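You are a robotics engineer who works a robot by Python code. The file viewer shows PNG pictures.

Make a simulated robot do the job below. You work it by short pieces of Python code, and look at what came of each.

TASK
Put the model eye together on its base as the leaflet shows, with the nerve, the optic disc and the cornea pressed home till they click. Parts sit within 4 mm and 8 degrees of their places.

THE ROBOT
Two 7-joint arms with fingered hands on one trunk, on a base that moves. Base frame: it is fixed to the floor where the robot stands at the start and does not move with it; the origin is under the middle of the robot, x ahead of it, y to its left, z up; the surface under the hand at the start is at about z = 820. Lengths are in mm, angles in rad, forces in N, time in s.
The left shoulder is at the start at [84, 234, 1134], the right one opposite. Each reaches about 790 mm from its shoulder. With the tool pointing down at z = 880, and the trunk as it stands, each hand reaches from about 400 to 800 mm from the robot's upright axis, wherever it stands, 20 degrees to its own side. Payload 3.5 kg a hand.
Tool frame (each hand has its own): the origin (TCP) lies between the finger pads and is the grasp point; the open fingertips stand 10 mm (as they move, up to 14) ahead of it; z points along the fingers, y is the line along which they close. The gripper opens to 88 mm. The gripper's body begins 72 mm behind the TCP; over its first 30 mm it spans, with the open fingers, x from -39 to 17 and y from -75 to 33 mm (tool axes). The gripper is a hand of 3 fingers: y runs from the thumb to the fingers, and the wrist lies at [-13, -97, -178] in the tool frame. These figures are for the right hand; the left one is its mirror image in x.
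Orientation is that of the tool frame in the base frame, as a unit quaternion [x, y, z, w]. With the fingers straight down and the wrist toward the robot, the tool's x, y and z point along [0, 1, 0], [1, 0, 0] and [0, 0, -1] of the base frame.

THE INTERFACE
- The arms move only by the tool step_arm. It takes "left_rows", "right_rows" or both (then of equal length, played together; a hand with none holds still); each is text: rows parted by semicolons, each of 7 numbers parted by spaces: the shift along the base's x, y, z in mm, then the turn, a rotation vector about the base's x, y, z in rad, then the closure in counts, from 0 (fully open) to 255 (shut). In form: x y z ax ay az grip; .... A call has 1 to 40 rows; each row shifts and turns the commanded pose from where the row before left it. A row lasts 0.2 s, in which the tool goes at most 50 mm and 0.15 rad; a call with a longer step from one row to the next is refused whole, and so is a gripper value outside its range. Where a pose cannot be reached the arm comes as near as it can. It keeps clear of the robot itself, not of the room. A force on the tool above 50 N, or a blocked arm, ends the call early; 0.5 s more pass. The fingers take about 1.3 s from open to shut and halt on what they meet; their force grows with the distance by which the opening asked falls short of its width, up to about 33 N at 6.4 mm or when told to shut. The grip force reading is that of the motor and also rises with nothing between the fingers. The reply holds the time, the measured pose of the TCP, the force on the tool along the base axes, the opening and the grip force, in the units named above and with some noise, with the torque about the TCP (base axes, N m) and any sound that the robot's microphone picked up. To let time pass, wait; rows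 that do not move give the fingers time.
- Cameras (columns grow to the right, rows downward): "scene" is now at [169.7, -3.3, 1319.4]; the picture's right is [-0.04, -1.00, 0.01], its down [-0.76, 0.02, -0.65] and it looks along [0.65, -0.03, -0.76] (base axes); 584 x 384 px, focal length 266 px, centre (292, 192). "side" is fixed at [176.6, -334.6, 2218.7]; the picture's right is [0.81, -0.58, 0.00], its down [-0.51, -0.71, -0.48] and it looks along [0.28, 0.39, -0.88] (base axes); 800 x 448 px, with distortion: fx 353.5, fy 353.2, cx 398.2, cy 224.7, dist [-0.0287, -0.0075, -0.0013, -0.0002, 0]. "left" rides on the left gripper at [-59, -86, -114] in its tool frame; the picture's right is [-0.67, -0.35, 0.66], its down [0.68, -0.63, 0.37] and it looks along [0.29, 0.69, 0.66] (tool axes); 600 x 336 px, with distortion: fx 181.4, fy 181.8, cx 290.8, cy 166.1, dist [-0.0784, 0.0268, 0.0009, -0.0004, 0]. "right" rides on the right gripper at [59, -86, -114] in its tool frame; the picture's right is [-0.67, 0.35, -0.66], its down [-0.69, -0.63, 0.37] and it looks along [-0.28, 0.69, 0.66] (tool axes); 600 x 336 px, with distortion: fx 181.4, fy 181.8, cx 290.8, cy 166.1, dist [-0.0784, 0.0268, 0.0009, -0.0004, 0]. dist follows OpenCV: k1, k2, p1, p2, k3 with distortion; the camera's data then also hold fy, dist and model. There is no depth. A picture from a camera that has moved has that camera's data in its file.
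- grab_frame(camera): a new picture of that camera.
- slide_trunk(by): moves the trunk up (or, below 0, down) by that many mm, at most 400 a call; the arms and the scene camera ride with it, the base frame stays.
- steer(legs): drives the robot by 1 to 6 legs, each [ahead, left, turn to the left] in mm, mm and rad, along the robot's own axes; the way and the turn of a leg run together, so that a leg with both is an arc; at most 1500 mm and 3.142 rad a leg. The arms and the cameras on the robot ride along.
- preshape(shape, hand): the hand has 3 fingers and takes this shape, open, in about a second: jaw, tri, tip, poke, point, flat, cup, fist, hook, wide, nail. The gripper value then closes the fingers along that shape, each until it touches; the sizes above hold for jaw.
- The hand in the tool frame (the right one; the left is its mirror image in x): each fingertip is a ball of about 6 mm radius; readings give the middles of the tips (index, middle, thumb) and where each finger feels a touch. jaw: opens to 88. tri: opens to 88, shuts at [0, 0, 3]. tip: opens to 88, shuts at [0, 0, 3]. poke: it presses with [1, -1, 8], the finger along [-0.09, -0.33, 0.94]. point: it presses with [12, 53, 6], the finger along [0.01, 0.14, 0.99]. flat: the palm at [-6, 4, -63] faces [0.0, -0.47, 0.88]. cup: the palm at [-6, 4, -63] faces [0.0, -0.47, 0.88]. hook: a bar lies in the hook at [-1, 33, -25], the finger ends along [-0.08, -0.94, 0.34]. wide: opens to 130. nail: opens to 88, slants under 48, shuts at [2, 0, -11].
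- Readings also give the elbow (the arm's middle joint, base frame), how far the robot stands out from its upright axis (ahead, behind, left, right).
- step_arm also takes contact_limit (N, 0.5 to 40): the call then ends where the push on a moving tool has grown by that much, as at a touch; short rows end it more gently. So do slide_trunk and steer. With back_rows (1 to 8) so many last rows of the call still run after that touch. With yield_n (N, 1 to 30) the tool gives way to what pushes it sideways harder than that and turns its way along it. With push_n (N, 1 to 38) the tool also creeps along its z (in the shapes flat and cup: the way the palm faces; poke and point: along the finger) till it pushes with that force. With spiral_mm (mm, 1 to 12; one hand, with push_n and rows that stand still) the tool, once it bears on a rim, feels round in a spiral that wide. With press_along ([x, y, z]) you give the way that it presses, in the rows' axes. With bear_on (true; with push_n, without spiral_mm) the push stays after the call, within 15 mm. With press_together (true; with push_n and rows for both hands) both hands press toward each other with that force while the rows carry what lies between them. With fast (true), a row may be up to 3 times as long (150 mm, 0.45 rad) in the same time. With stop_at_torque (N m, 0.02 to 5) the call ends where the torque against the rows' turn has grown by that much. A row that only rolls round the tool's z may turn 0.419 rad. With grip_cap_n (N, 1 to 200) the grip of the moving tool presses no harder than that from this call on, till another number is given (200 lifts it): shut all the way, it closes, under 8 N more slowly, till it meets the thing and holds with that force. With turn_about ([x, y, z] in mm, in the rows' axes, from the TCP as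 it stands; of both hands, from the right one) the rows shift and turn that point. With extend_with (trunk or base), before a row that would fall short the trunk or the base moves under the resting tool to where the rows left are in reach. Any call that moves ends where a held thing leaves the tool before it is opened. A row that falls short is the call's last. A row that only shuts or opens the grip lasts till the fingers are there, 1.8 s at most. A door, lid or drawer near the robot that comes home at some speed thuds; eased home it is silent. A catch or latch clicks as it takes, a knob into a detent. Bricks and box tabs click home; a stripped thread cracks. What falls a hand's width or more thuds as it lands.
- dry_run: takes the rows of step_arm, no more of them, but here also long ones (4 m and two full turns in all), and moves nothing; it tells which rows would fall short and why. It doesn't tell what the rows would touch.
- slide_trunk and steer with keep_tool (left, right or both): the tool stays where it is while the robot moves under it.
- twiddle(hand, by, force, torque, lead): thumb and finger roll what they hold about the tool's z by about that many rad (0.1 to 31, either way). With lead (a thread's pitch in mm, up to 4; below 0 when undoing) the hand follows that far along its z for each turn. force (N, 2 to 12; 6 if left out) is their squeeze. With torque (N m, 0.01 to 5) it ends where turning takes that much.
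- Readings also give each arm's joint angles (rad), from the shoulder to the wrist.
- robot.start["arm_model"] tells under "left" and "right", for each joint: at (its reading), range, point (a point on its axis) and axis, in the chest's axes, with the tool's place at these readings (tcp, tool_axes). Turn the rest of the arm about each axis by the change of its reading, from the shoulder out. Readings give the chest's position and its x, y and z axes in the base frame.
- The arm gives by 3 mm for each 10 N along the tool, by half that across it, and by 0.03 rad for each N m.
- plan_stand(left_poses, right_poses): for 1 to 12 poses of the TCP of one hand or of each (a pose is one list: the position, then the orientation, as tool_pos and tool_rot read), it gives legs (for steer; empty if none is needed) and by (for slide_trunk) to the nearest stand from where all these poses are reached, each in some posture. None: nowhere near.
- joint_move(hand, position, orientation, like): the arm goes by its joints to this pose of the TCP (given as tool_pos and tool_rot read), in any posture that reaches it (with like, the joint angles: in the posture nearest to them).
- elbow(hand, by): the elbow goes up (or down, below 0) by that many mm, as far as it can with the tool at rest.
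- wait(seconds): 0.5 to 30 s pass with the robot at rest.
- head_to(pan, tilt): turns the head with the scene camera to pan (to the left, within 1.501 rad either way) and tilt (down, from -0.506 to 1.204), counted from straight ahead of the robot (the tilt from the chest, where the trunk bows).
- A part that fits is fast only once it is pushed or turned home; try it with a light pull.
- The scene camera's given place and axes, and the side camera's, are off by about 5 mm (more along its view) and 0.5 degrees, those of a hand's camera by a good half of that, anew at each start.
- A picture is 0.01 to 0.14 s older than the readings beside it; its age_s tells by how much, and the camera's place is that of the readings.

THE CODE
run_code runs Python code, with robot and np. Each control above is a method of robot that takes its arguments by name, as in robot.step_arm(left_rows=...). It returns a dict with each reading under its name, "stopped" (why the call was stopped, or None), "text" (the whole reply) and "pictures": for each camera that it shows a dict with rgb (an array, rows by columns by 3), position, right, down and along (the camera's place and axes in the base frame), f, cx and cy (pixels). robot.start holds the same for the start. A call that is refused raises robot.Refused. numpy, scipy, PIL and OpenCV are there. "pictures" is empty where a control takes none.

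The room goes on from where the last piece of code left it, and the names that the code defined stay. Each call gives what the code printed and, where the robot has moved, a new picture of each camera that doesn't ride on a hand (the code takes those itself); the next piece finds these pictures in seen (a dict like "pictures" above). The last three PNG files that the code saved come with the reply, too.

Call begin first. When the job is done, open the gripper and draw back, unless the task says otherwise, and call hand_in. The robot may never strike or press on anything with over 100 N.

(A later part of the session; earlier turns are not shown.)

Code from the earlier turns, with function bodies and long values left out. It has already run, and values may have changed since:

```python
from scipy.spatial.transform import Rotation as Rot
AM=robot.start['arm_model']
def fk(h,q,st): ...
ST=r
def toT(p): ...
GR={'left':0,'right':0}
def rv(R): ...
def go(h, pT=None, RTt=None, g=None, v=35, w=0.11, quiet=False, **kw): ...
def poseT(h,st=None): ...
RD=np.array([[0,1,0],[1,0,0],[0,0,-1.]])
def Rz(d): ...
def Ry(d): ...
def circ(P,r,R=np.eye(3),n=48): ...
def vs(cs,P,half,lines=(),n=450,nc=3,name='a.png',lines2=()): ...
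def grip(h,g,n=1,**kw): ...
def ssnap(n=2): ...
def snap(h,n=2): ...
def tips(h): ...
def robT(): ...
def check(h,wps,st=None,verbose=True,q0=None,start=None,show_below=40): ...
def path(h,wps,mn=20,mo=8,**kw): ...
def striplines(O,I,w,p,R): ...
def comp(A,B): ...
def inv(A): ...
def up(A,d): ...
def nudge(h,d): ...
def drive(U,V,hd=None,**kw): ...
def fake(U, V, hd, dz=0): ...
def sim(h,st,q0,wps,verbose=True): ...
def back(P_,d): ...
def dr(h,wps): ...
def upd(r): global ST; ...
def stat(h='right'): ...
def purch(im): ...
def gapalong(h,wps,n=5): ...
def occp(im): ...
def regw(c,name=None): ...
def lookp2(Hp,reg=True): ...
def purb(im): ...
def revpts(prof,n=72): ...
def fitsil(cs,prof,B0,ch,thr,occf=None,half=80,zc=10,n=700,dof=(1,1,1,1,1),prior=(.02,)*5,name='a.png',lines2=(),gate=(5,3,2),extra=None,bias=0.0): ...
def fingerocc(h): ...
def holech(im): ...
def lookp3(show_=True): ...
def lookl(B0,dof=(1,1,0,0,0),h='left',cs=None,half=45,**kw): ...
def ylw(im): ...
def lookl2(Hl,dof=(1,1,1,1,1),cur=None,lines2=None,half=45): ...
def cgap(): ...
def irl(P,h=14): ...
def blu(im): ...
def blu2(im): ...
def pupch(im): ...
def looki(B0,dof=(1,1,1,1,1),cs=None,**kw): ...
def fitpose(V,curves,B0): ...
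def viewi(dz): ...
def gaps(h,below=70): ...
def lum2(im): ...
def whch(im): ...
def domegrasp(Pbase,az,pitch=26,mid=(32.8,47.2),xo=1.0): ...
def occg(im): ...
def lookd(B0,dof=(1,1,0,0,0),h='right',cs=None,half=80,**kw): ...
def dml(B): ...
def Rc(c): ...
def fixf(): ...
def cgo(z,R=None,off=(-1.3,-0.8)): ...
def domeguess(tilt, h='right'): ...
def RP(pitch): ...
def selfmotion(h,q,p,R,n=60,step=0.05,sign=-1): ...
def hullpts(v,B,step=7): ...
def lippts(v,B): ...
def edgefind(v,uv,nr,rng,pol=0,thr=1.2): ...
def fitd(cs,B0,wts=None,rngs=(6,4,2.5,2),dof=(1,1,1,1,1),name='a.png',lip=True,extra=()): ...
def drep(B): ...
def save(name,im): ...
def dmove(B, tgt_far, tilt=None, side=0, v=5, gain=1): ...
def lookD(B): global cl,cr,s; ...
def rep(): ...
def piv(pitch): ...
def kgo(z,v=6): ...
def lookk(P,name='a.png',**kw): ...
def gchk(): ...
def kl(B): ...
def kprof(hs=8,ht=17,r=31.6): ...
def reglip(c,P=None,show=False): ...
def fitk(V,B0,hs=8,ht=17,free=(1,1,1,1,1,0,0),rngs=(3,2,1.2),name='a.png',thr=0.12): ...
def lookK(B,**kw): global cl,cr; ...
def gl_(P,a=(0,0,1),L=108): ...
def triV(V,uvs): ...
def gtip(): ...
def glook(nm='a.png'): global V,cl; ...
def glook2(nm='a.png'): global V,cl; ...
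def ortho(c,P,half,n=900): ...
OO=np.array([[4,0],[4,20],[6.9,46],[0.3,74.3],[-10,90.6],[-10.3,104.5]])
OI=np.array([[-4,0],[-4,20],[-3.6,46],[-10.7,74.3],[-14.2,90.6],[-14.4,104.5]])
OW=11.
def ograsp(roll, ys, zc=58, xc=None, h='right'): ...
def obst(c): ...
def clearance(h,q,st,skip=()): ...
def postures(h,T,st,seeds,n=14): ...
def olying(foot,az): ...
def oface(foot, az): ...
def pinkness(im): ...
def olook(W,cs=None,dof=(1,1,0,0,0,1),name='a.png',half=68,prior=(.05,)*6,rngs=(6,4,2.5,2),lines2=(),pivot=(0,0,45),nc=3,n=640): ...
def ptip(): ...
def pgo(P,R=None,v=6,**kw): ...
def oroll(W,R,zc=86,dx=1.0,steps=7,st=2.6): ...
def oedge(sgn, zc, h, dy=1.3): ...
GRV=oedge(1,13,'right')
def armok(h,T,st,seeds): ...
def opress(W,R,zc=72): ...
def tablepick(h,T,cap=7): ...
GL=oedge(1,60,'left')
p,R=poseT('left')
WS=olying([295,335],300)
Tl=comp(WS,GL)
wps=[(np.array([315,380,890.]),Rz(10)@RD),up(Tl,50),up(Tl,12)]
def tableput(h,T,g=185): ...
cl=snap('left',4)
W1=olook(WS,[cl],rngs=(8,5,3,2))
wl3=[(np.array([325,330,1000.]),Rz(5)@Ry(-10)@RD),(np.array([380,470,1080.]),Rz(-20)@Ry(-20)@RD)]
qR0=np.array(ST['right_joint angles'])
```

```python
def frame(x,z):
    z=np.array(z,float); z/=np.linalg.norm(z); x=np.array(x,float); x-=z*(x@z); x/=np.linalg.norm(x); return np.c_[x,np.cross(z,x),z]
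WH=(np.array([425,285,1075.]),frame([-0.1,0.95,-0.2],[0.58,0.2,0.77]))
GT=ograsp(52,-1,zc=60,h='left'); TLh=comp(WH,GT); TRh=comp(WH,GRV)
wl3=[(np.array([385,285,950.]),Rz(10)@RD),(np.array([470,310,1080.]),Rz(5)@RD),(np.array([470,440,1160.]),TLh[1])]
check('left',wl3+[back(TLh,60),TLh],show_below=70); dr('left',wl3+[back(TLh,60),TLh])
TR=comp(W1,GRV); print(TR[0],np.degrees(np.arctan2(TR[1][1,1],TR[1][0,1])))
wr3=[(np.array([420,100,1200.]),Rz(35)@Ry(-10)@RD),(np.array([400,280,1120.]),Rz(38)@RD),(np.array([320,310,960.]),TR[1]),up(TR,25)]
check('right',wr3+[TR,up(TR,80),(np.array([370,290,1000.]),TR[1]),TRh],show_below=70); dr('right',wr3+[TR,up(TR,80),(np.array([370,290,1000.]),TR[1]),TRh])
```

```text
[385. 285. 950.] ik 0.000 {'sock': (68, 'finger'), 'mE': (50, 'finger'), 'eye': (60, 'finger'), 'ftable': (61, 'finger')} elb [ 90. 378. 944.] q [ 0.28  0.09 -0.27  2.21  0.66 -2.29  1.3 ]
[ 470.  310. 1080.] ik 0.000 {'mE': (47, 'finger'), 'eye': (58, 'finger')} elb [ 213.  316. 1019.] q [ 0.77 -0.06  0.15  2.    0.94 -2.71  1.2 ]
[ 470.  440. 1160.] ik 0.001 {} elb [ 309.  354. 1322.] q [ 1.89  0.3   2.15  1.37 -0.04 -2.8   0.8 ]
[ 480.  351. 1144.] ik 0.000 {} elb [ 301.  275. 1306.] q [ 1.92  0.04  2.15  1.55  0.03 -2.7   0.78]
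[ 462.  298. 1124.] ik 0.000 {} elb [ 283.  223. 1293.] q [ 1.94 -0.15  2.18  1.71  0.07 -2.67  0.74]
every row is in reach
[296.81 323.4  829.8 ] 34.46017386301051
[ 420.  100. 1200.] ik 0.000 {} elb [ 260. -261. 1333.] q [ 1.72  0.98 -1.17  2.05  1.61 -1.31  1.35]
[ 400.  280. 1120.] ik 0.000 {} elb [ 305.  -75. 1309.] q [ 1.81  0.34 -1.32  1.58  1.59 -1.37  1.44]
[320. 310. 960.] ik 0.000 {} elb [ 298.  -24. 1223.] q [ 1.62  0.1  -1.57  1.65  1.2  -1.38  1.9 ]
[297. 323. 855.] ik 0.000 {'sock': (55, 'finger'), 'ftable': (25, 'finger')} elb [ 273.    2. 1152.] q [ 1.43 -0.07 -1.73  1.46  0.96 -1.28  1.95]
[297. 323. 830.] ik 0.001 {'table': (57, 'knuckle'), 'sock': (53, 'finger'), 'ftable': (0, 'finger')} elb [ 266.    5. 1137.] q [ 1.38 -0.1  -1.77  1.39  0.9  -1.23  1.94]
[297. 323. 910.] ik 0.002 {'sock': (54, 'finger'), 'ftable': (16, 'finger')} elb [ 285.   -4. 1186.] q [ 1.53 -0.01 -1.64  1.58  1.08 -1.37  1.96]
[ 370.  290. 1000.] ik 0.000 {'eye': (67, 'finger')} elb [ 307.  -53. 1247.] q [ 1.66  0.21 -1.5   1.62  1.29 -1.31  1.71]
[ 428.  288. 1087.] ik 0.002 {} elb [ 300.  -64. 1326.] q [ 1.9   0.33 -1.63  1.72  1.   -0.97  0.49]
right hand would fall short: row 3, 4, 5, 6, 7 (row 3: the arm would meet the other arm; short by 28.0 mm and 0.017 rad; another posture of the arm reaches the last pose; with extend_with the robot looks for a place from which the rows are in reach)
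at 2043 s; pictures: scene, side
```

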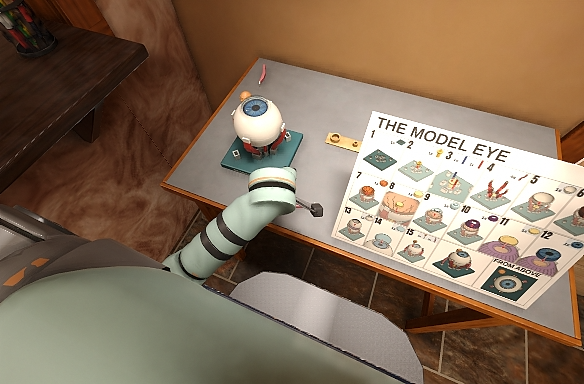

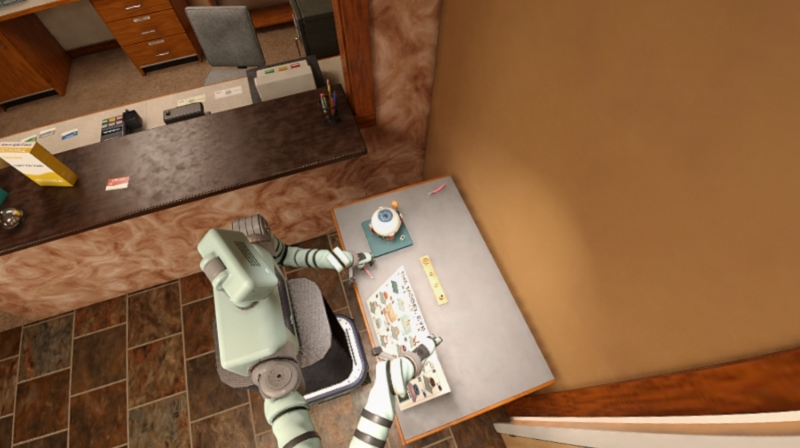

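```python
import inspect
np.set_printoptions(precision=2,suppress=True,linewidth=170)
print('robT',robT(), 'chest',ST['chest_position'] if 'chest_position' in ST else [k for k in ST.keys()])
for h in ['left','right']:
    p,R=poseT(h); print(h,p,R[:,2],R[:,1],np.array(ST[h+'_joint angles']),toT(fk(h,ST[h+'_joint angles'],ST)[2][3]))
print(AM['left']['range']); print(AM['right']['range'])
print('wl3',[(np.round(p),np.round(R[:,2],2),np.round(R[:,1],2)) for p,R in wl3])
print('wr3',[(np.round(p),np.round(R[:,2],2),np.round(R[:,1],2)) for p,R in wr3])
print('WH',WH); print('TRh',TRh); print('TLh',TLh)
print(OO,OI)
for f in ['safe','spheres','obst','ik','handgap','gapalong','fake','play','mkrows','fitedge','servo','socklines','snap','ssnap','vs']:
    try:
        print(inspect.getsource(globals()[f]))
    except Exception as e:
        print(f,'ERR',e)
```

```text
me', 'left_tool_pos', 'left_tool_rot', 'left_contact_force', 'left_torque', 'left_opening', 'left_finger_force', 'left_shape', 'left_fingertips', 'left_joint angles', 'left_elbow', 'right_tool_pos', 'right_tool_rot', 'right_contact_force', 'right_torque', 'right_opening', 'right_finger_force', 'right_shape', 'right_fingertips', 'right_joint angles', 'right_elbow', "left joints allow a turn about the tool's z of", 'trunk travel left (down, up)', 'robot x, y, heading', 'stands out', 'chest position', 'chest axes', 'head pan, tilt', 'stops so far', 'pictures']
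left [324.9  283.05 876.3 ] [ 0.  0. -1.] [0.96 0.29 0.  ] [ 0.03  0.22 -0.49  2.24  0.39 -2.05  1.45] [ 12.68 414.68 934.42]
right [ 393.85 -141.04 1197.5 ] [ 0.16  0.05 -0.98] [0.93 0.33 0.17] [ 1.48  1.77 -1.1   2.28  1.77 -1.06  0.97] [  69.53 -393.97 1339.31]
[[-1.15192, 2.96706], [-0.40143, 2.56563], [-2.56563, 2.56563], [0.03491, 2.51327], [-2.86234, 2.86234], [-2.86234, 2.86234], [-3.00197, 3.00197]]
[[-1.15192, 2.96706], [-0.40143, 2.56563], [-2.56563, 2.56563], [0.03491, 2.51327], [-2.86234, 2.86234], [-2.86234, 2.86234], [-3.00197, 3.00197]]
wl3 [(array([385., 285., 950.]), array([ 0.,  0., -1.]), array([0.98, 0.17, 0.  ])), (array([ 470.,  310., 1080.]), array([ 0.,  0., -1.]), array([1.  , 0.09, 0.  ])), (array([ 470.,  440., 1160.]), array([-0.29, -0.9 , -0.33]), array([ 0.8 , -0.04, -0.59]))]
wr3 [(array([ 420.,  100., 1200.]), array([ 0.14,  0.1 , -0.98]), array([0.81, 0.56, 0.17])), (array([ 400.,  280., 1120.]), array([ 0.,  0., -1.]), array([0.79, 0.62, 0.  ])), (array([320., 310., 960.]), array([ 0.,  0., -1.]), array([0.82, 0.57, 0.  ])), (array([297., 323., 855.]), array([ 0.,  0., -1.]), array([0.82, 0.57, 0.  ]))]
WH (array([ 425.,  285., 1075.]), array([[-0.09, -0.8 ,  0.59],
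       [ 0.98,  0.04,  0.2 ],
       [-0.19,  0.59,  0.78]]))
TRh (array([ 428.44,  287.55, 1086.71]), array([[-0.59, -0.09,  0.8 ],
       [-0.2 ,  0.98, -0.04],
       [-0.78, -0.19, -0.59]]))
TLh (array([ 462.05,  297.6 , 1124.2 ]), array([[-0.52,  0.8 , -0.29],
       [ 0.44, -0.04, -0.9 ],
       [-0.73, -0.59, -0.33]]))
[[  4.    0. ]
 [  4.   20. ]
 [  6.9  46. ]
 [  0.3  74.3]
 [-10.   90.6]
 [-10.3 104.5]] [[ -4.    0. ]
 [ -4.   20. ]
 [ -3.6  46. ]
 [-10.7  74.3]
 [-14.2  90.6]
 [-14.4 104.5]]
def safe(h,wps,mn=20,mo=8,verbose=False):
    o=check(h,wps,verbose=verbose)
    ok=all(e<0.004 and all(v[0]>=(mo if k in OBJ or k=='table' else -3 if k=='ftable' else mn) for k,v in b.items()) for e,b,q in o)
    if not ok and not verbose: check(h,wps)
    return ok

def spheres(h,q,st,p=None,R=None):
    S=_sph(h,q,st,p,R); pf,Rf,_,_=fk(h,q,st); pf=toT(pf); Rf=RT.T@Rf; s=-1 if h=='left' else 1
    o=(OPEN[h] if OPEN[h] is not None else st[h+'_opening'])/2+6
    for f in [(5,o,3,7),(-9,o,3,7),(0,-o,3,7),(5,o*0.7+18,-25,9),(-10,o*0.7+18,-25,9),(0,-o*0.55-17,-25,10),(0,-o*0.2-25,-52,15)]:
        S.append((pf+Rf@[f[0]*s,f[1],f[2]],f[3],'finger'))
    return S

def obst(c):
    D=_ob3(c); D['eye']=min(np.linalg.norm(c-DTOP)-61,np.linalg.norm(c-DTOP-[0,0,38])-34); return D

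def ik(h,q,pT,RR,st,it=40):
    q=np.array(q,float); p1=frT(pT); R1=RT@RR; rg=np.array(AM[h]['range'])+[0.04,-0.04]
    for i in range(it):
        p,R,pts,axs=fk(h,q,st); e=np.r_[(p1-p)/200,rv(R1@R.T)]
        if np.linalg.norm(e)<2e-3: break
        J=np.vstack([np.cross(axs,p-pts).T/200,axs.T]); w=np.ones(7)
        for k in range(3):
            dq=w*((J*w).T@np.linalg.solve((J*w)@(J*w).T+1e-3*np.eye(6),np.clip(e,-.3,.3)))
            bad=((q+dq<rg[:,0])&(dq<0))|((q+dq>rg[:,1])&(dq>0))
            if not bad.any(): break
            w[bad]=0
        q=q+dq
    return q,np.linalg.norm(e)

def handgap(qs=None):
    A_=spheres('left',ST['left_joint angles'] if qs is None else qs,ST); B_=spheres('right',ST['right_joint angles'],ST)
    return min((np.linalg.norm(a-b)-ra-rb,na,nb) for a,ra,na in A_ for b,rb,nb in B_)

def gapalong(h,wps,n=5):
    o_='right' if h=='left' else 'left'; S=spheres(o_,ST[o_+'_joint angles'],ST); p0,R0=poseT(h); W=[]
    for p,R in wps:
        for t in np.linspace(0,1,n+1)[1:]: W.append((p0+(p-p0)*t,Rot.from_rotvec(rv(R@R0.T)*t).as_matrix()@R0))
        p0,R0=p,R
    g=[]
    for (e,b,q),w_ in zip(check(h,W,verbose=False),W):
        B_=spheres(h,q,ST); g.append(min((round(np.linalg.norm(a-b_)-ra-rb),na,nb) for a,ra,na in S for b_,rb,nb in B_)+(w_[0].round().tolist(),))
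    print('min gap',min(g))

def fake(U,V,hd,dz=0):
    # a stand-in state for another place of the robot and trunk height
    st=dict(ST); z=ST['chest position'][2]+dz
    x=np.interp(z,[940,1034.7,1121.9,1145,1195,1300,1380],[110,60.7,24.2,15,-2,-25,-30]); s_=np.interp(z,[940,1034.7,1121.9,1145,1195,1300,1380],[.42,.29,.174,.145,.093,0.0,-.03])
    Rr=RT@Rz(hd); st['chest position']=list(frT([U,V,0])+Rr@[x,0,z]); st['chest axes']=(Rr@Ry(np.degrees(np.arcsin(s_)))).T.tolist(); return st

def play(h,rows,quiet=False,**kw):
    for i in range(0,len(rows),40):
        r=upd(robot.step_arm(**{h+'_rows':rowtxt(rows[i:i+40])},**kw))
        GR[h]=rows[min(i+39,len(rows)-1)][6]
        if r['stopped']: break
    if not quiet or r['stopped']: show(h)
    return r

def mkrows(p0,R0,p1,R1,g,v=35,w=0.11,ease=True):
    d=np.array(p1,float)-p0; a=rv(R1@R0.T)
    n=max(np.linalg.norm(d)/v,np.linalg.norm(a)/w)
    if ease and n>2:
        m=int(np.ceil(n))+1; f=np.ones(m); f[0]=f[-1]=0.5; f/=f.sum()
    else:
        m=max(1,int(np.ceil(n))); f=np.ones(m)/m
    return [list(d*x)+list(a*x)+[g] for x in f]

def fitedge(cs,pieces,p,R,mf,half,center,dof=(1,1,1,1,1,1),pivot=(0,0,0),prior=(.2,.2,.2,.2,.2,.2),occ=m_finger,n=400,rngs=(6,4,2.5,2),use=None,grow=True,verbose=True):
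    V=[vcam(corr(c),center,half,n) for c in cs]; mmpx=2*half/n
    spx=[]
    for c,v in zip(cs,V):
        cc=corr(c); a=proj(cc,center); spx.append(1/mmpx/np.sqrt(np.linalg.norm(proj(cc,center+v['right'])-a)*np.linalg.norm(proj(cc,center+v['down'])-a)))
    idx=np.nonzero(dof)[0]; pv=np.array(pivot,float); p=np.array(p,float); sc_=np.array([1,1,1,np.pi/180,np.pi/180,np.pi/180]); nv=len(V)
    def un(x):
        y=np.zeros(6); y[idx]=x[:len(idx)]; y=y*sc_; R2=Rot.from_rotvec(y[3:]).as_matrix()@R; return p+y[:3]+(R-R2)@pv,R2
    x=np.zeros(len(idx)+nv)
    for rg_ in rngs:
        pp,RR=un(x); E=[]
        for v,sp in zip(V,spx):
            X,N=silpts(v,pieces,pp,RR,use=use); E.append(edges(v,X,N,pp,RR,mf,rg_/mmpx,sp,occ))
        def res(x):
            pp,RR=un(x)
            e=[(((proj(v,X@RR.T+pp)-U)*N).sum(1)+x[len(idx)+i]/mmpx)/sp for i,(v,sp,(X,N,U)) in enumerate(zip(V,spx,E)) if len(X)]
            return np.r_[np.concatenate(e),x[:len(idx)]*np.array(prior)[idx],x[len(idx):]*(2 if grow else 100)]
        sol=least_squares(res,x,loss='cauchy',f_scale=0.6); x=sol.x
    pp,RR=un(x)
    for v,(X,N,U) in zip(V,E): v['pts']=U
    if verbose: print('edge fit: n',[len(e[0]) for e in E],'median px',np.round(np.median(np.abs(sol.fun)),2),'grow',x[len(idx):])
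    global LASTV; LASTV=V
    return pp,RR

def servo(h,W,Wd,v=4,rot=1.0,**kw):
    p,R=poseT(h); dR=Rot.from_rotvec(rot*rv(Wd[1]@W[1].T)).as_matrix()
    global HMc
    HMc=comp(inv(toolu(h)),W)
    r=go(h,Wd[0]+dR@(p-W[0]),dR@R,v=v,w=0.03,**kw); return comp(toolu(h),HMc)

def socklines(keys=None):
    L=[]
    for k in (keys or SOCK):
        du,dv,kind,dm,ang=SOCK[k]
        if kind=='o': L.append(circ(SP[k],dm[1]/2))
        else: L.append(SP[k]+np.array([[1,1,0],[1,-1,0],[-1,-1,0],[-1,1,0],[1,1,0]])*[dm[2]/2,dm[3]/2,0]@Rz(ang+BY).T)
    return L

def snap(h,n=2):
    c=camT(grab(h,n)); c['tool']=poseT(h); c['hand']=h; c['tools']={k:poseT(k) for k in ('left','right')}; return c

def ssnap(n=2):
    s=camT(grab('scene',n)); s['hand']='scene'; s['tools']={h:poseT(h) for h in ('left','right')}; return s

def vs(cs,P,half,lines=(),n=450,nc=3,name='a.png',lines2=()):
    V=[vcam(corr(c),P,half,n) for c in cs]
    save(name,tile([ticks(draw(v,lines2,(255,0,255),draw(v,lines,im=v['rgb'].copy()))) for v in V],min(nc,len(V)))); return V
at 2043 s; pictures: none, as the robot has not moved
```

```python
print(robT(), ST['chest position'], ST['trunk travel left (down, up)'], ST['stands out'])
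wl4=wl3[:2]+[(np.array([500,420,1120.]),Rz(-15)@RD)]
o=check('left',wl4,show_below=70)
dr('left',wl4)
qq=o[-1][2]
for sg in (-1,1):
    S=selfmotion('left',qq,*wl4[-1],n=40,step=0.1,sign=sg)
    for q,e in S[::4]: print(sg,q,e.round())
```

```text
[-40.18 125.88  -0.5 ] [-8.1, 131.4, 1233.3] [-309.0, 146.0] [482.0, 250.0, 357.0, 591.0]
[385. 285. 950.] ik 0.000 {'sock': (68, 'finger'), 'mE': (50, 'finger'), 'eye': (60, 'finger'), 'ftable': (61, 'finger')} elb [ 90. 378. 944.] q [ 0.28  0.09 -0.27  2.21  0.66 -2.29  1.3 ]
[ 470.  310. 1080.] ik 0.000 {'mE': (47, 'finger'), 'eye': (58, 'finger')} elb [ 213.  316. 1019.] q [ 0.77 -0.06  0.15  2.    0.94 -2.71  1.2 ]
[ 500.  420. 1120.] ik 0.000 {} elb [ 272.  304. 1097.] q [ 1.12 -0.07  0.83  1.8   0.99 -2.81  0.47]
every row is in reach
1 [ 1.13 -0.08  0.85  1.79  0.93 -2.77  0.41] [ 273.  301. 1099.]
1 [ 1.22 -0.15  0.99  1.79  0.68 -2.65  0.18] [ 276.  276. 1119.]
1 [ 1.33 -0.21  1.13  1.8   0.44 -2.52 -0.04] [ 278.  254. 1143.]
1 [ 1.45 -0.25  1.3   1.8   0.22 -2.37 -0.26] [ 280.  236. 1170.]
1 [ 1.59 -0.27  1.48  1.8   0.   -2.22 -0.46] [ 280.  220. 1201.]
1 [ 1.73 -0.27  1.67  1.8  -0.2  -2.06 -0.64] [ 278.  210. 1236.]
1 [ 1.88 -0.24  1.87  1.8  -0.39 -1.89 -0.82] [ 275.  205. 1274.]
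1 [ 2.03 -0.19  2.07  1.79 -0.58 -1.71 -0.98] [ 271.  207. 1315.]
1 [ 2.16 -0.1   2.26  1.79 -0.77 -1.51 -1.13] [ 264.  217. 1357.]
1 [ 2.28  0.02  2.45  1.78 -0.95 -1.3  -1.26] [ 255.  237. 1398.]
at 2043 s; pictures: scene, side
```

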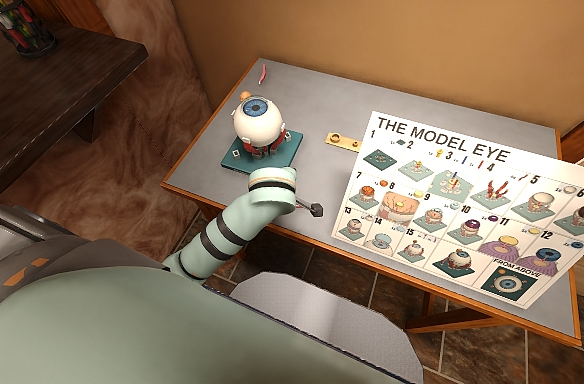

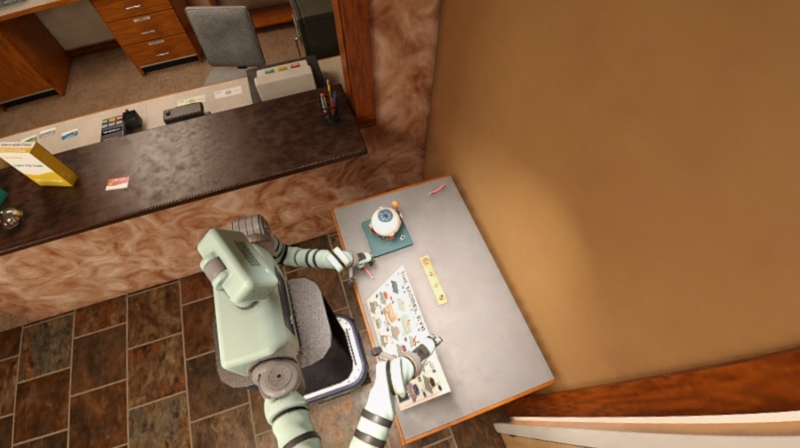

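```python
path('left',[(np.array([345,280,950.]),Rz(10)@RD),(np.array([400,300,1040.]),Rz(5)@RD)],mn=20,mo=15,v=25)
q=np.array(ST['left_joint angles']); print(q,toT(ST['left_elbow']),gaps('left'))
for sg in (-1,1):
    S=selfmotion('left',q,*poseT('left'),n=40,step=0.1,sign=sg)
    for q_,e in S[::3]: print(sg,q_,e.round())
```

```text
left T [ 398.89  300.13 1039.7 ] F [ 0.84  0.35 -0.3 ] open 25.4 gf 0.1 elb [ 179.  449. 1000.]  ['stops so far: 1']
[ 0.56  0.38 -0.25  2.28  1.52 -2.85  1.93] [ 178.64  449.21 1000.3 ] {}
1 [ 0.58  0.43 -0.28  2.26  1.49 -2.76  1.91] [ 182.  463. 1009.]
1 [ 0.64  0.62 -0.4   2.27  1.49 -2.57  1.95] [ 193.  505. 1043.]
1 [ 0.73  0.78 -0.53  2.27  1.48 -2.38  1.98] [ 202.  538. 1083.]
1 [ 0.84  0.92 -0.68  2.28  1.47 -2.19  2.01] [ 210.  561. 1126.]
1 [ 0.97  1.04 -0.85  2.29  1.44 -2.02  2.04] [ 216.  574. 1170.]
1 [ 1.12  1.13 -1.03  2.29  1.42 -1.87  2.07] [ 220.  580. 1210.]
1 [ 1.28  1.18 -1.23  2.3   1.39 -1.73  2.09] [ 224.  579. 1247.]
1 [ 1.46  1.21 -1.43  2.3   1.36 -1.6   2.12] [ 226.  574. 1282.]
1 [ 1.63  1.21 -1.64  2.3   1.33 -1.48  2.15] [ 228.  565. 1314.]
1 [ 1.8   1.19 -1.85  2.3   1.29 -1.36  2.19] [ 229.  551. 1346.]
1 [ 1.97  1.15 -2.04  2.29  1.24 -1.23  2.24] [ 230.  532. 1377.]
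1 [ 2.12  1.07 -2.23  2.29  1.19 -1.1   2.3 ] [ 229.  508. 1407.]
1 [ 2.26  0.97 -2.4   2.28  1.12 -0.96  2.38] [ 228.  476. 1436.]
at 2046 s; pictures: scene, side
```

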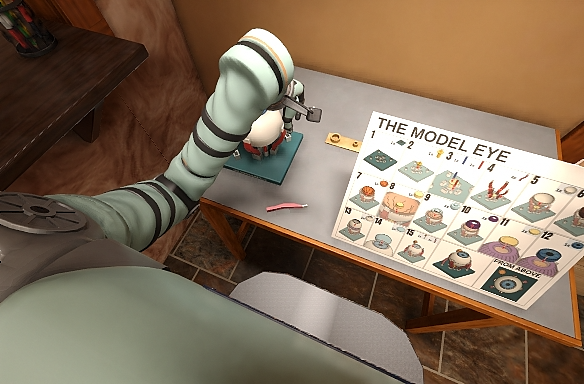

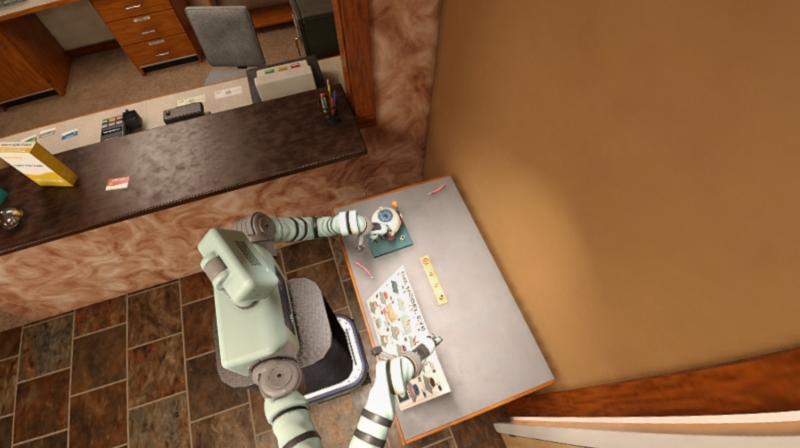

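```python
upd(robot.elbow(hand='left',by=50)); print(ST['left_joint angles'],toT(ST['left_elbow']),gaps('left',120),poseT('left')[0])
PL=(np.array([490,440,1170.]),TLh[1])
mid=(np.array([470,380,1120.]),Rot.from_rotvec(0.5*rv(TLh[1]@poseT('left')[1].T)).as_matrix()@poseT('left')[1])
o=check('left',[mid,PL,back(TLh,50),TLh],show_below=90); dr('left',[mid,PL,back(TLh,50),TLh])
```

```text
[0.654, 0.651, -0.421, 2.283, 1.506, -2.553, 1.983] [ 192.69  510.89 1050.5 ] {'counter': (115, 'upper'), 'mE': (87, 'finger'), 'mS': (118, 'finger'), 'eye': (83, 'finger')} [ 398.57  300.15 1039.6 ]
[ 470.  380. 1120.] ik 0.000 {'counter': (89, 'upper'), 'mE': (88, 'finger'), 'eye': (75, 'finger')} elb [ 211.  540. 1097.] q [ 0.76  0.75  0.04  1.74  1.98 -2.34  1.76]
[ 490.  440. 1170.] ik 0.000 {'counter': (77, 'upper')} elb [ 213.  560. 1131.] q [ 0.83  0.85  0.16  1.25  2.39 -2.29  1.8 ]
[ 477.  342. 1141.] ik 0.000 {'counter': (78, 'upper')} elb [ 210.  525. 1079.] q [ 0.74  0.67  0.12  1.56  2.19 -2.13  1.91]
[ 462.  298. 1124.] ik 0.000 {} elb [ 204.  506. 1055.] q [ 0.69  0.59  0.08  1.7   2.09 -2.07  1.96]
every row is in reach
at 2046 s; pictures: scene, side
```

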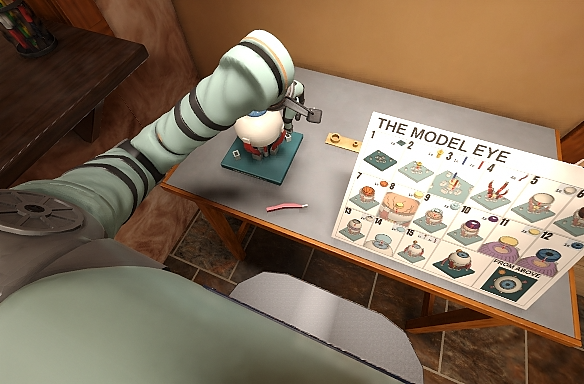

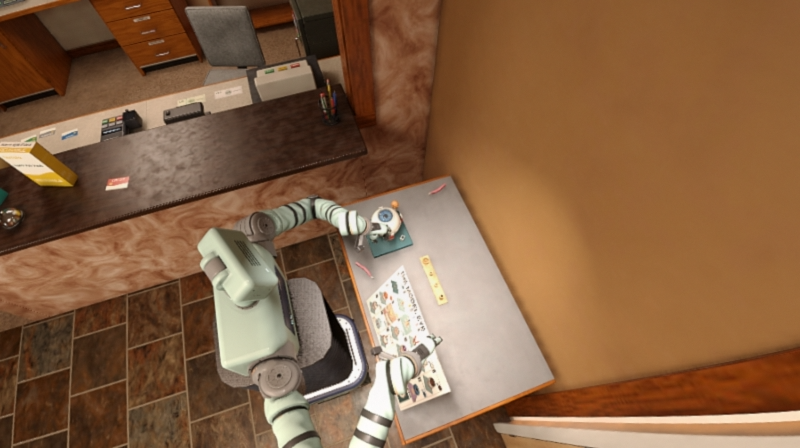

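```python
go('left',*mid,v=20,w=0.08); print(ST['left_joint angles'],gaps('left',100))
assert not gaps('left',45)
go('left',*PL,v=20,w=0.08); print(ST['left_joint angles'],gaps('left',100))
GRV=oedge(1,13,'right'); TR=comp(W1,GRV); print(TR)
o=check('right',wr3,show_below=60); dr('right',wr3); gapalong('right',wr3)
```

```text
left T [ 471.1   381.33 1119.9 ] F [0.19 0.78 0.8 ] open 25.4 gf 0.0 elb [ 208.  549. 1105.]  ['stops so far: 1']
[0.764, 0.806, -0.007, 1.744, 1.967, -2.236, 1.712] {'counter': (78, 'upper'), 'eye': (96, 'finger')}
left T [ 488.97  438.91 1170.6 ] F [ 0.68  0.51 -0.2 ] open 25.4 gf 0.1 elb [ 208.  565. 1137.]  ['stops so far: 1']
[0.831, 0.895, 0.105, 1.262, 2.417, -2.225, 1.773] {'counter': (71, 'upper')}
(array([296.81, 323.4 , 829.8 ]), array([[-0.57,  0.82,  0.  ],
       [ 0.82,  0.57,  0.  ],
       [ 0.  ,  0.  , -1.  ]]))
[ 420.  100. 1200.] ik 0.000 {} elb [ 259. -262. 1333.] q [ 1.71  1.   -1.17  2.06  1.61 -1.31  1.34]
[ 400.  280. 1120.] ik 0.000 {} elb [ 307.  -76. 1309.] q [ 1.81  0.35 -1.32  1.59  1.59 -1.37  1.45]
[320. 310. 960.] ik 0.000 {} elb [ 301.  -25. 1222.] q [ 1.62  0.11 -1.57  1.67  1.19 -1.39  1.91]
[297. 323. 855.] ik 0.000 {'sock': (55, 'finger'), 'ftable': (25, 'finger')} elb [ 276.    1. 1151.] q [ 1.43 -0.06 -1.73  1.47  0.95 -1.29  1.95]
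every row is in reach
min gap (129, 'finger', 'finger', [400.0, 280.0, 1120.0])
at 2051 s; pictures: scene, side
```

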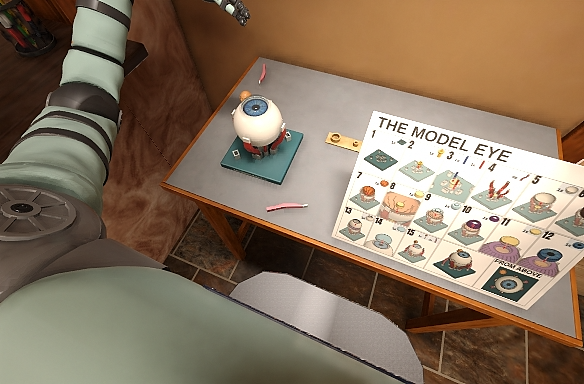

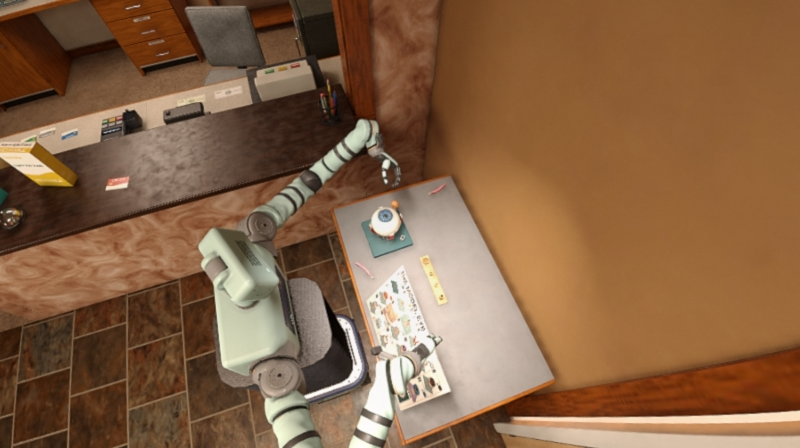

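```python
GR['right']=170
for w_ in wr3[:3]:
    path('right',[w_],mn=25,mo=15,v=28); print(ST['right_joint angles'],gaps('right',80))
o=check('right',wr3[3:],show_below=70)
```

```text
right T [ 420.72  100.58 1200.5 ] F [ 0.12 -0.07  0.7 ] open 30.6 gf 0.0 elb [ 258. -261. 1329.]  ['stops so far: 1']
[1.707, 0.993, -1.157, 2.072, 1.606, -1.326, 1.351] {}
right T [ 400.65  278.55 1117.8 ] F [ 0.47 -0.17 -0.4 ] open 30.6 gf 0.0 elb [ 309.  -83. 1305.]  ['stops so far: 1']
[1.801, 0.36, -1.316, 1.609, 1.581, -1.379, 1.454] {}
right T [320.59 309.4  961.7 ] F [0.45 0.24 0.8 ] open 30.6 gf 0.0 elb [ 303.  -28. 1224.]  ['stops so far: 1']
[1.62, 0.11, -1.564, 1.674, 1.196, -1.391, 1.904] {}
[297. 323. 855.] ik 0.000 {'sock': (57, 'finger'), 'ftable': (25, 'finger')} elb [ 276.    2. 1151.] q [ 1.42 -0.06 -1.73  1.48  0.94 -1.29  1.96]
at 2059 s; pictures: scene, side
```

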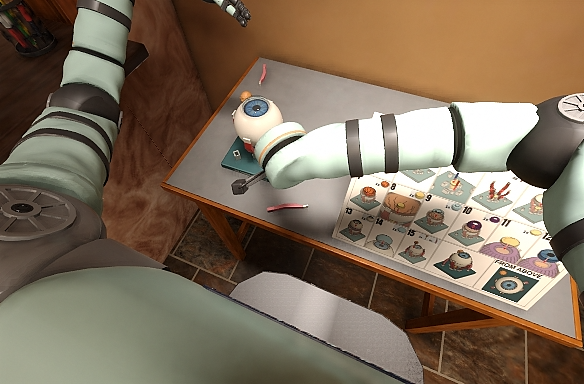

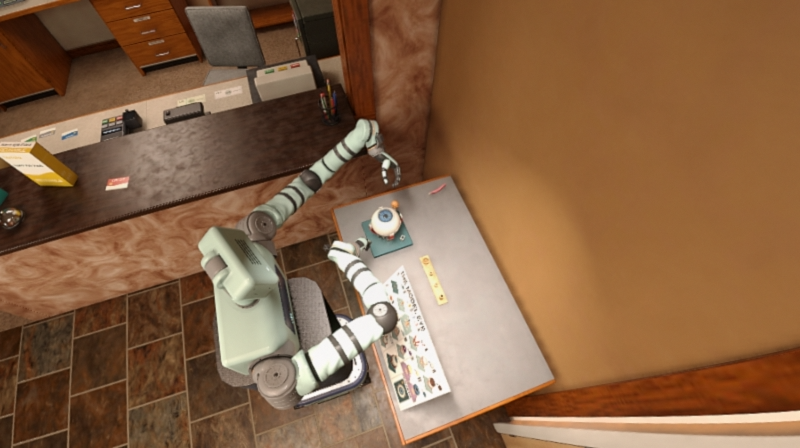

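```python
path('right',wr3[3:],mn=25,mo=15,v=18); print(ST['right_joint angles'],gaps('right',80))
cR=snap('right',3)
W1r=olook(W1,[cR],lines2=striplines(OO,OI,OW,*W1),n=800)
print(W1[0])
```

```text
right T [294.1  324.65 854.6 ] F [-0.34  0.11 -0.1 ] open 30.6 gf 0.1 elb [ 270.   -8. 1127.]  ['stops so far: 1']
[1.339, -0.054, -1.662, 1.477, 0.913, -1.361, 1.904] {'sock': (62, 'finger')}
Traceback (most recent call last):
  File "code435", line 9, in olook
    W2=fitedge(cs,OBL,W[0],W[1],pinkness,half,ctr,dof=dof,pivot=pivot,prior=prior,use=range(4),n=n,rngs=rngs)
  File "code67", line 49, in fitedge
    X,N=silpts(v,pieces,pp,RR,use=use); E.append(edges(v,X,N,pp,RR,mf,rg_/mmpx,sp,occ))
                                                 ~~~~~^^^^^^^^^^^^^^^^^^^^^^^^^^^^^^^^
  File "code67", line 23, in edges
    prof=cv2.remap(v['rgb'].astype(np.float32),Q[...,0],Q[...,1],cv2.INTER_LINEAR,borderMode=cv2.BORDER_REPLICATE); m=mf(prof)
                                                                                                                      ~~^^^^^^
  File "code435", line 6, in pinkness
    im=np.asarray(im,np.float32); return sg(((im[...,0]-im[...,1])/(im.sum(-1)+10)-0.115)/0.02)*sg((0.075-(im[...,1]-im[...,2])/(im.sum(-1)+10))/0.015)
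                                         ~~^^^^^^^^^^^^^^^^^^^^^^^^^^^^^^^^^^^^^^^^^^^^^^^^^^^^
TypeError: 'int' object is not callable
at 2061 s; pictures: scene, side
```

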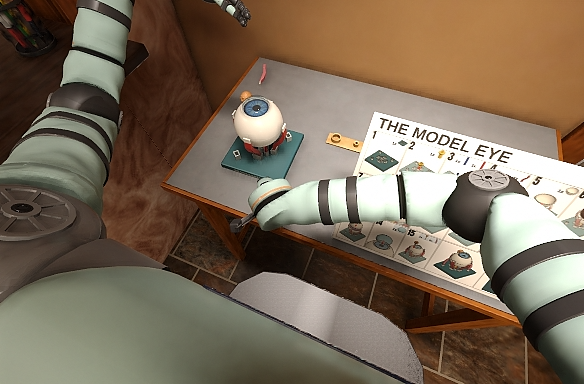

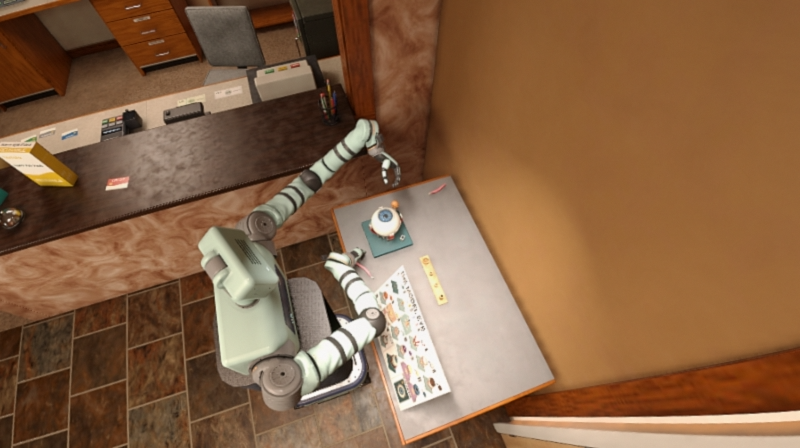

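```python
fixf()
print(callable(sg))
if not callable(sg): sg=lambda x:1/(1+np.exp(-np.clip(x,-30,30)))
print(ST['chest position'],gaps('left',120),ST['left_joint angles'],poseT('left')[0])
W1r=olook(W1,[cR],lines2=striplines(OO,OI,OW,*W1),n=800)
print(W1[0])
```

```text
restored sg
restored rs
True
[-5.5, 135.1, 1233.6] {'counter': (69, 'upper')} [0.827, 0.894, 0.105, 1.267, 2.412, -2.222, 1.773] [ 488.37  439.88 1169.6 ]
edge fit: n [53] median px 0.2 grow [-2.04]
foot [287.81 341.51 825.5 ] az 303.7 x [0.83 0.55 0.  ] y [0. 0. 1.]
[290.19 333.04 825.5 ]
at 2061 s; pictures: a.png
```

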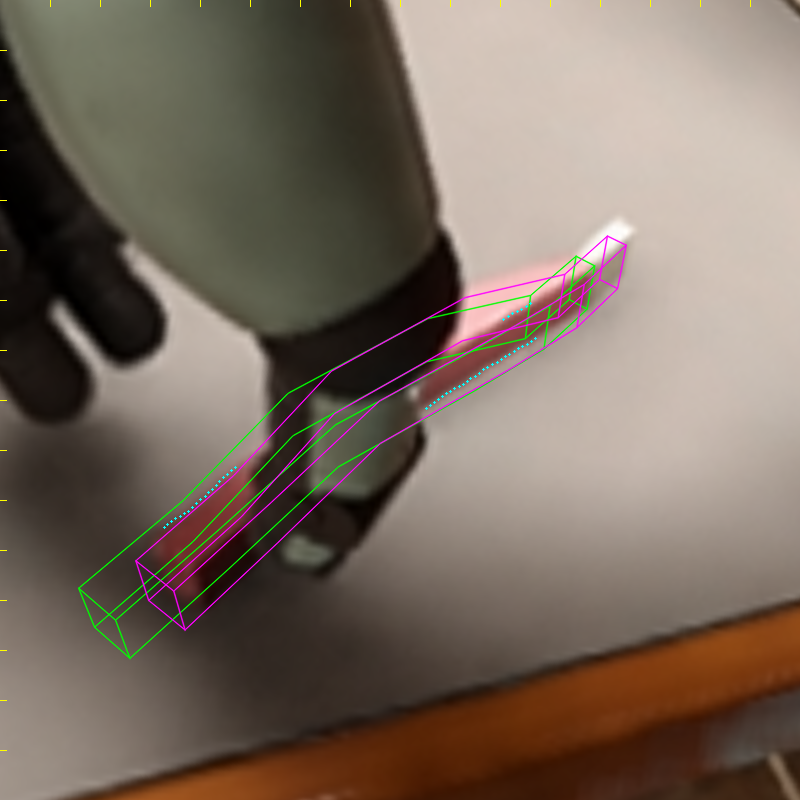

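```python
go('right',np.r_[TR[0][:2],842.],TR[1],v=5,quiet=True,contact_limit=3); stat('right')
cR=snap('right',3); cL=snap('left',3); cS=ssnap(3)
L=striplines(OO,OI,OW,*W1); tp=tips('right')
print(tp)
vs([cR,cL,cS],W1[0]+W1[1]@[0,0,35],60,lines=L,lines2=[circ(t,6) for t in tp],n=600)
```

```text
[-157.08  -92.99  841.6 ] F [ 0.28 -0.23  0.6 ] None 30.6
[array([312.92, 339.68, 838.31]), array([321.03, 328.38, 839.05]), array([281.21, 312.69, 839.1 ])]
at 2062 s; pictures: scene, side, a.png
```

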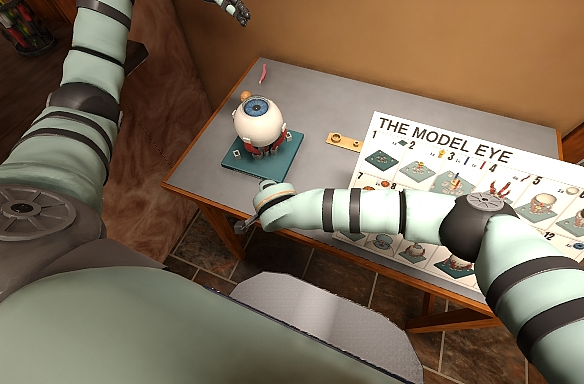

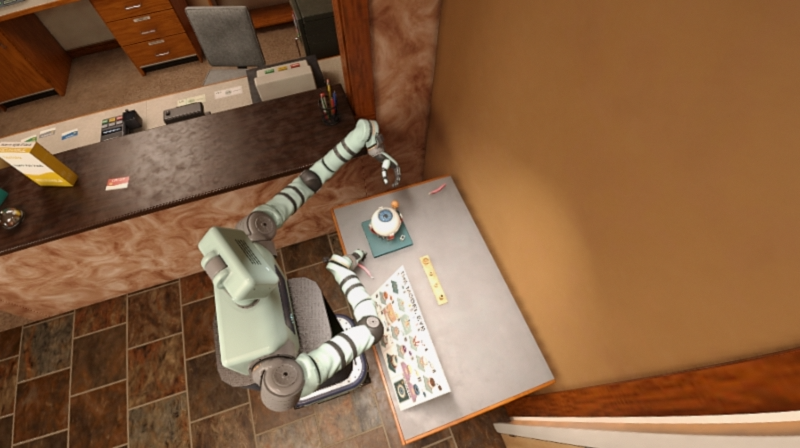

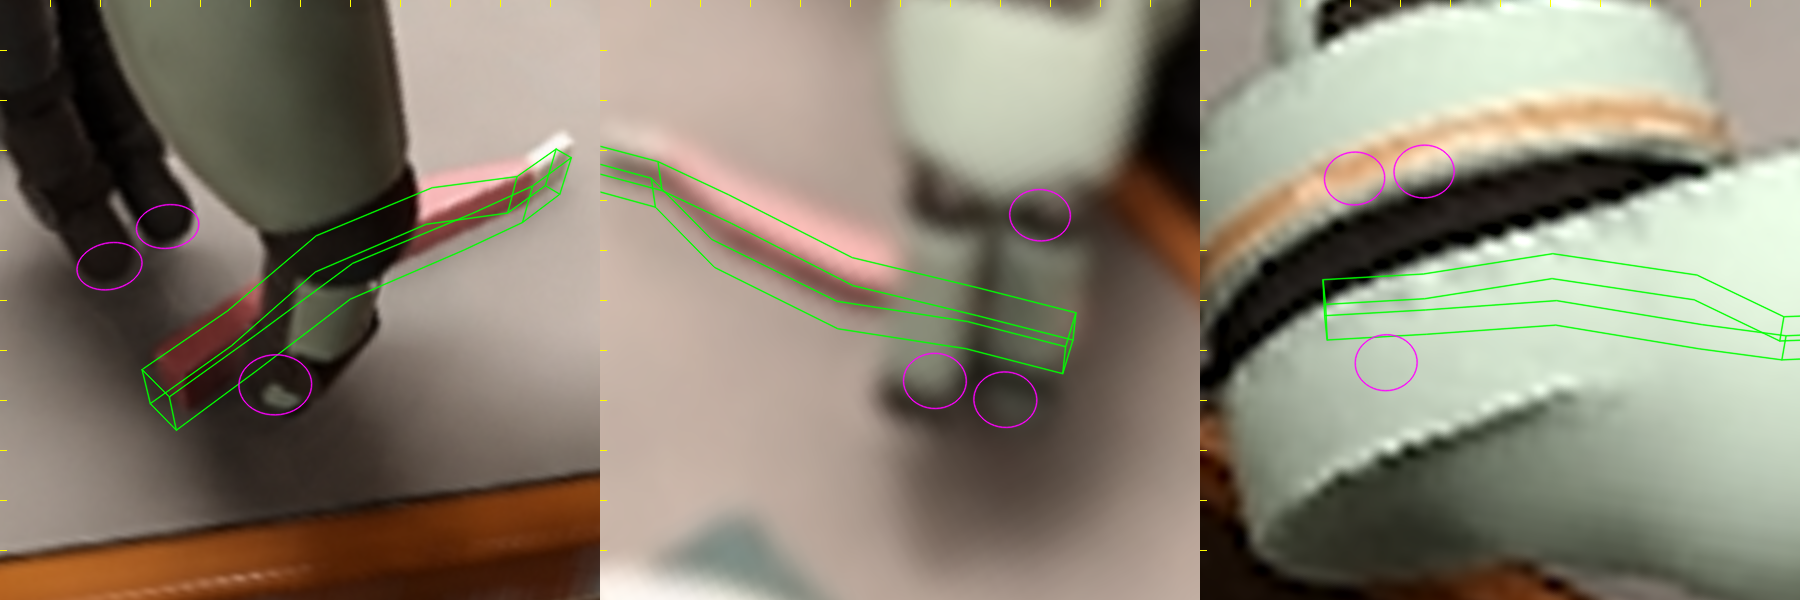

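```python
def tablepick2(h,T,cap=7):
    go(h,np.r_[T[0][:2],837.],T[1],v=4,quiet=True,contact_limit=2.5)
    d=T[0]-poseT(h)[0]; nudge(h,[d[0],d[1],-1.0]); F0=toT(ST[h+'_mean force'])
    for i in range(9):
        print(poseT(h)[0]-T[0],toT(ST[h+'_mean force']),ST.get(h+'_touch'))
        if poseT(h)[0][2]<830.7: break
        nudge(h,[0,0,-1.1]); F=toT(ST[h+'_mean force'])
        if F[2]-min(F0[2],.5)>1.1: print('touch',poseT(h)[0],F); nudge(h,[0,0,0.9]); break
    print('at',poseT(h)[0]-T[0],toT(ST[h+'_mean force']),ST.get(h+'_touch'))
    grip(h,255,3,grip_cap_n=cap); print(ST[h+'_opening'],ST[h+'_finger_force'],ST[h+'_fingertips'],ST.get(h+'_touch'))
    for i in range(2): nudge(h,[0,0,4])
    print(ST[h+'_opening'],ST[h+'_finger_force'],ST[h+'_fingertips'],ST.get(h+'_touch'))
TRb=(TR[0]+W1[1][:,2]*2.0,TR[1])
tablepick2('right',TRb)
Wg=comp(poseT('right'),inv(GRV))
cR=snap('right',3); cL=snap('left',3)
vs([cR,cL],Wg[0]+Wg[1]@[0,0,45],65,lines=striplines(OO,OI,OW,*Wg),lines2=[circ(t,6) for t in tips('right')],n=700)
```

```text
[0.93 1.59 6.8 ] [-0.08  0.56  0.27] None
[-0.96  2.7   5.6 ] [ 0.25  0.11 -0.29] None
[-0.59  1.45  4.6 ] [ 0.03 -0.2  -0.09] None
[-0.95  1.25  2.2 ] [-0.18  0.16 -0.22] None
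[-1.19  3.47  2.5 ] [-0.03 -0.36 -0.11] None
[-1.18  2.01  1.9 ] [-0.01  0.26  0.01] None
[-1.05  2.99  0.1 ] [ 0.21 -0.02  1.02] [[7.4, 22.3, 10.0], None, None]
at [-1.05  2.99  0.1 ] [ 0.21 -0.02  1.02] [[7.4, 22.3, 10.0], None, None]
7.8 0.0 [[5.7, 9.0, 4.0], [-8.4, 10.3, 3.4], [-0.2, -11.2, 2.8]] [[8.2, 10.6, 9.9], None, None]
0.5 7.3 [[4.1, 3.0, 4.2], [-9.2, 6.9, 3.2], [-0.8, -11.3, 2.6]] [[4.5, -0.5, 3.1], [-10.1, 2.8, 2.3], [-0.2, -6.9, 3.0]]
at 2071 s; pictures: scene, side, a.png
```

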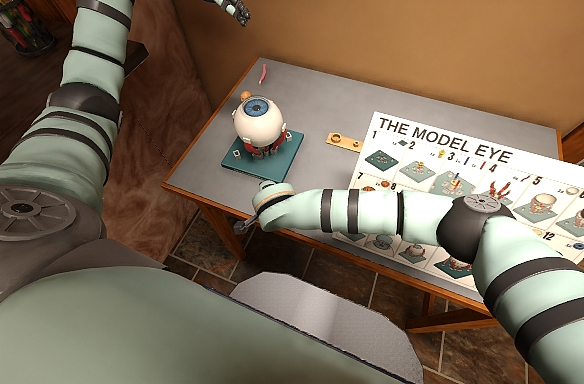

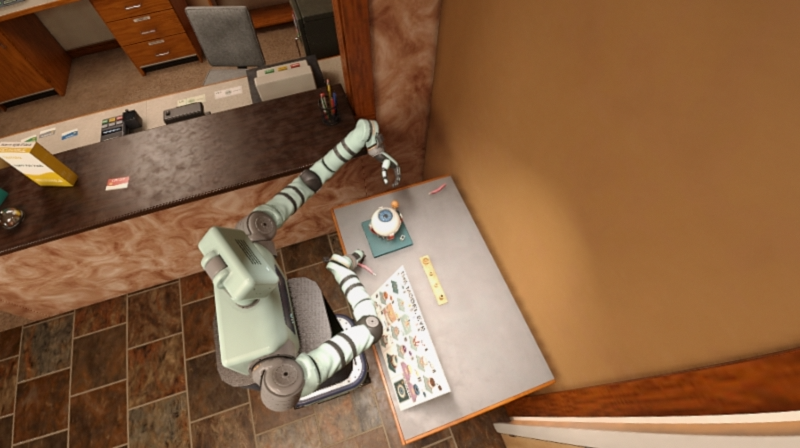

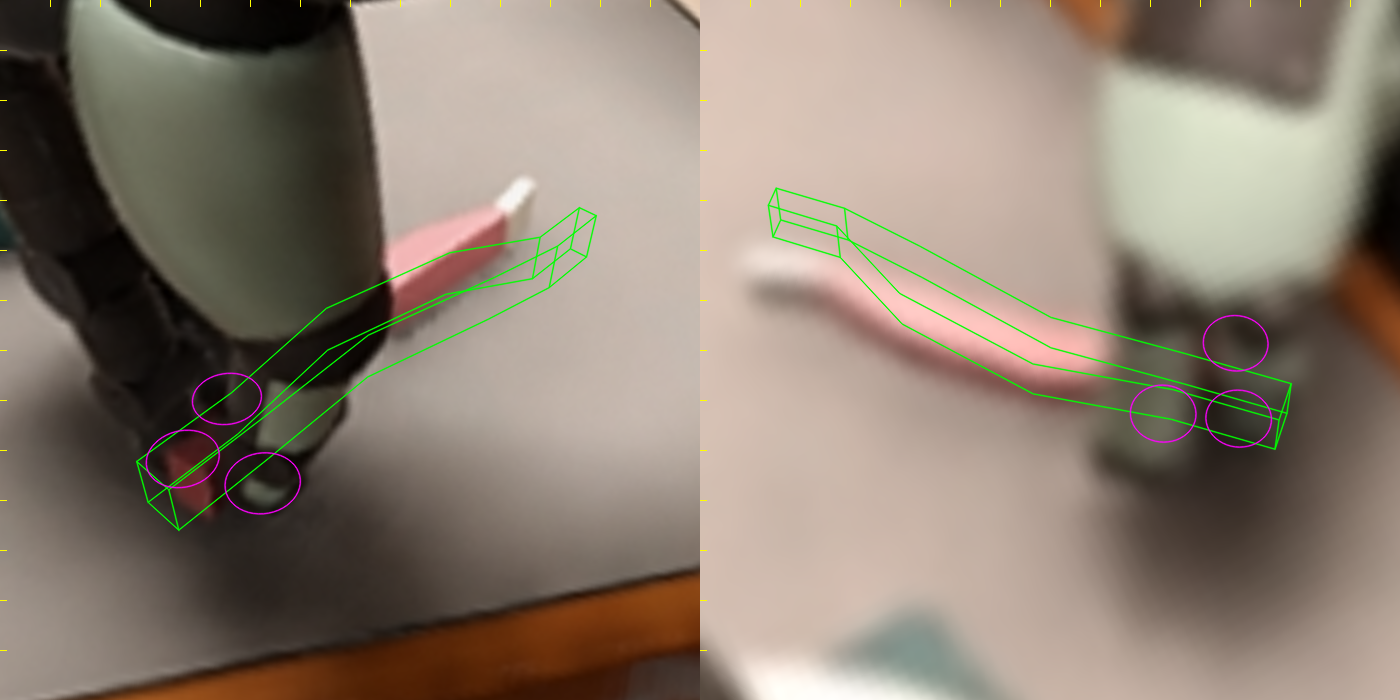

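```python
p,R=poseT('right')
go('right',[p[0],p[1],833.0],R,v=3,quiet=True,contact_limit=2.5); nudge('right',[0,0,-0.8]); stat('right')
grip('right',175,4); stat('right')
p,R=poseT('right'); go('right',p+[0,0,40],R,v=8,quiet=True)
cR=snap('right',3); cL=snap('left',3)
W1b=olying(W1[0]+W1[1][:,2]*3,313)
vs([cR,cL],W1b[0]+W1b[1]@[0,0,45],65,lines=striplines(OO,OI,OW,*W1b),lines2=[circ(t,6) for t in tips('right')],n=700)
```

```text
[-157.28  -92.32  833.8 ] F [ 0.18  0.06 -0.5 ] [[4.1, 0.4, 4.1], [-10.0, 3.6, 3.3], [0.0, -7.1, 3.1]] 0.1
[-157.28  -92.32  833.9 ] F [-0.07 -0.15 -0.12] None 29.0
at 2076 s; pictures: scene, side, a.png
```

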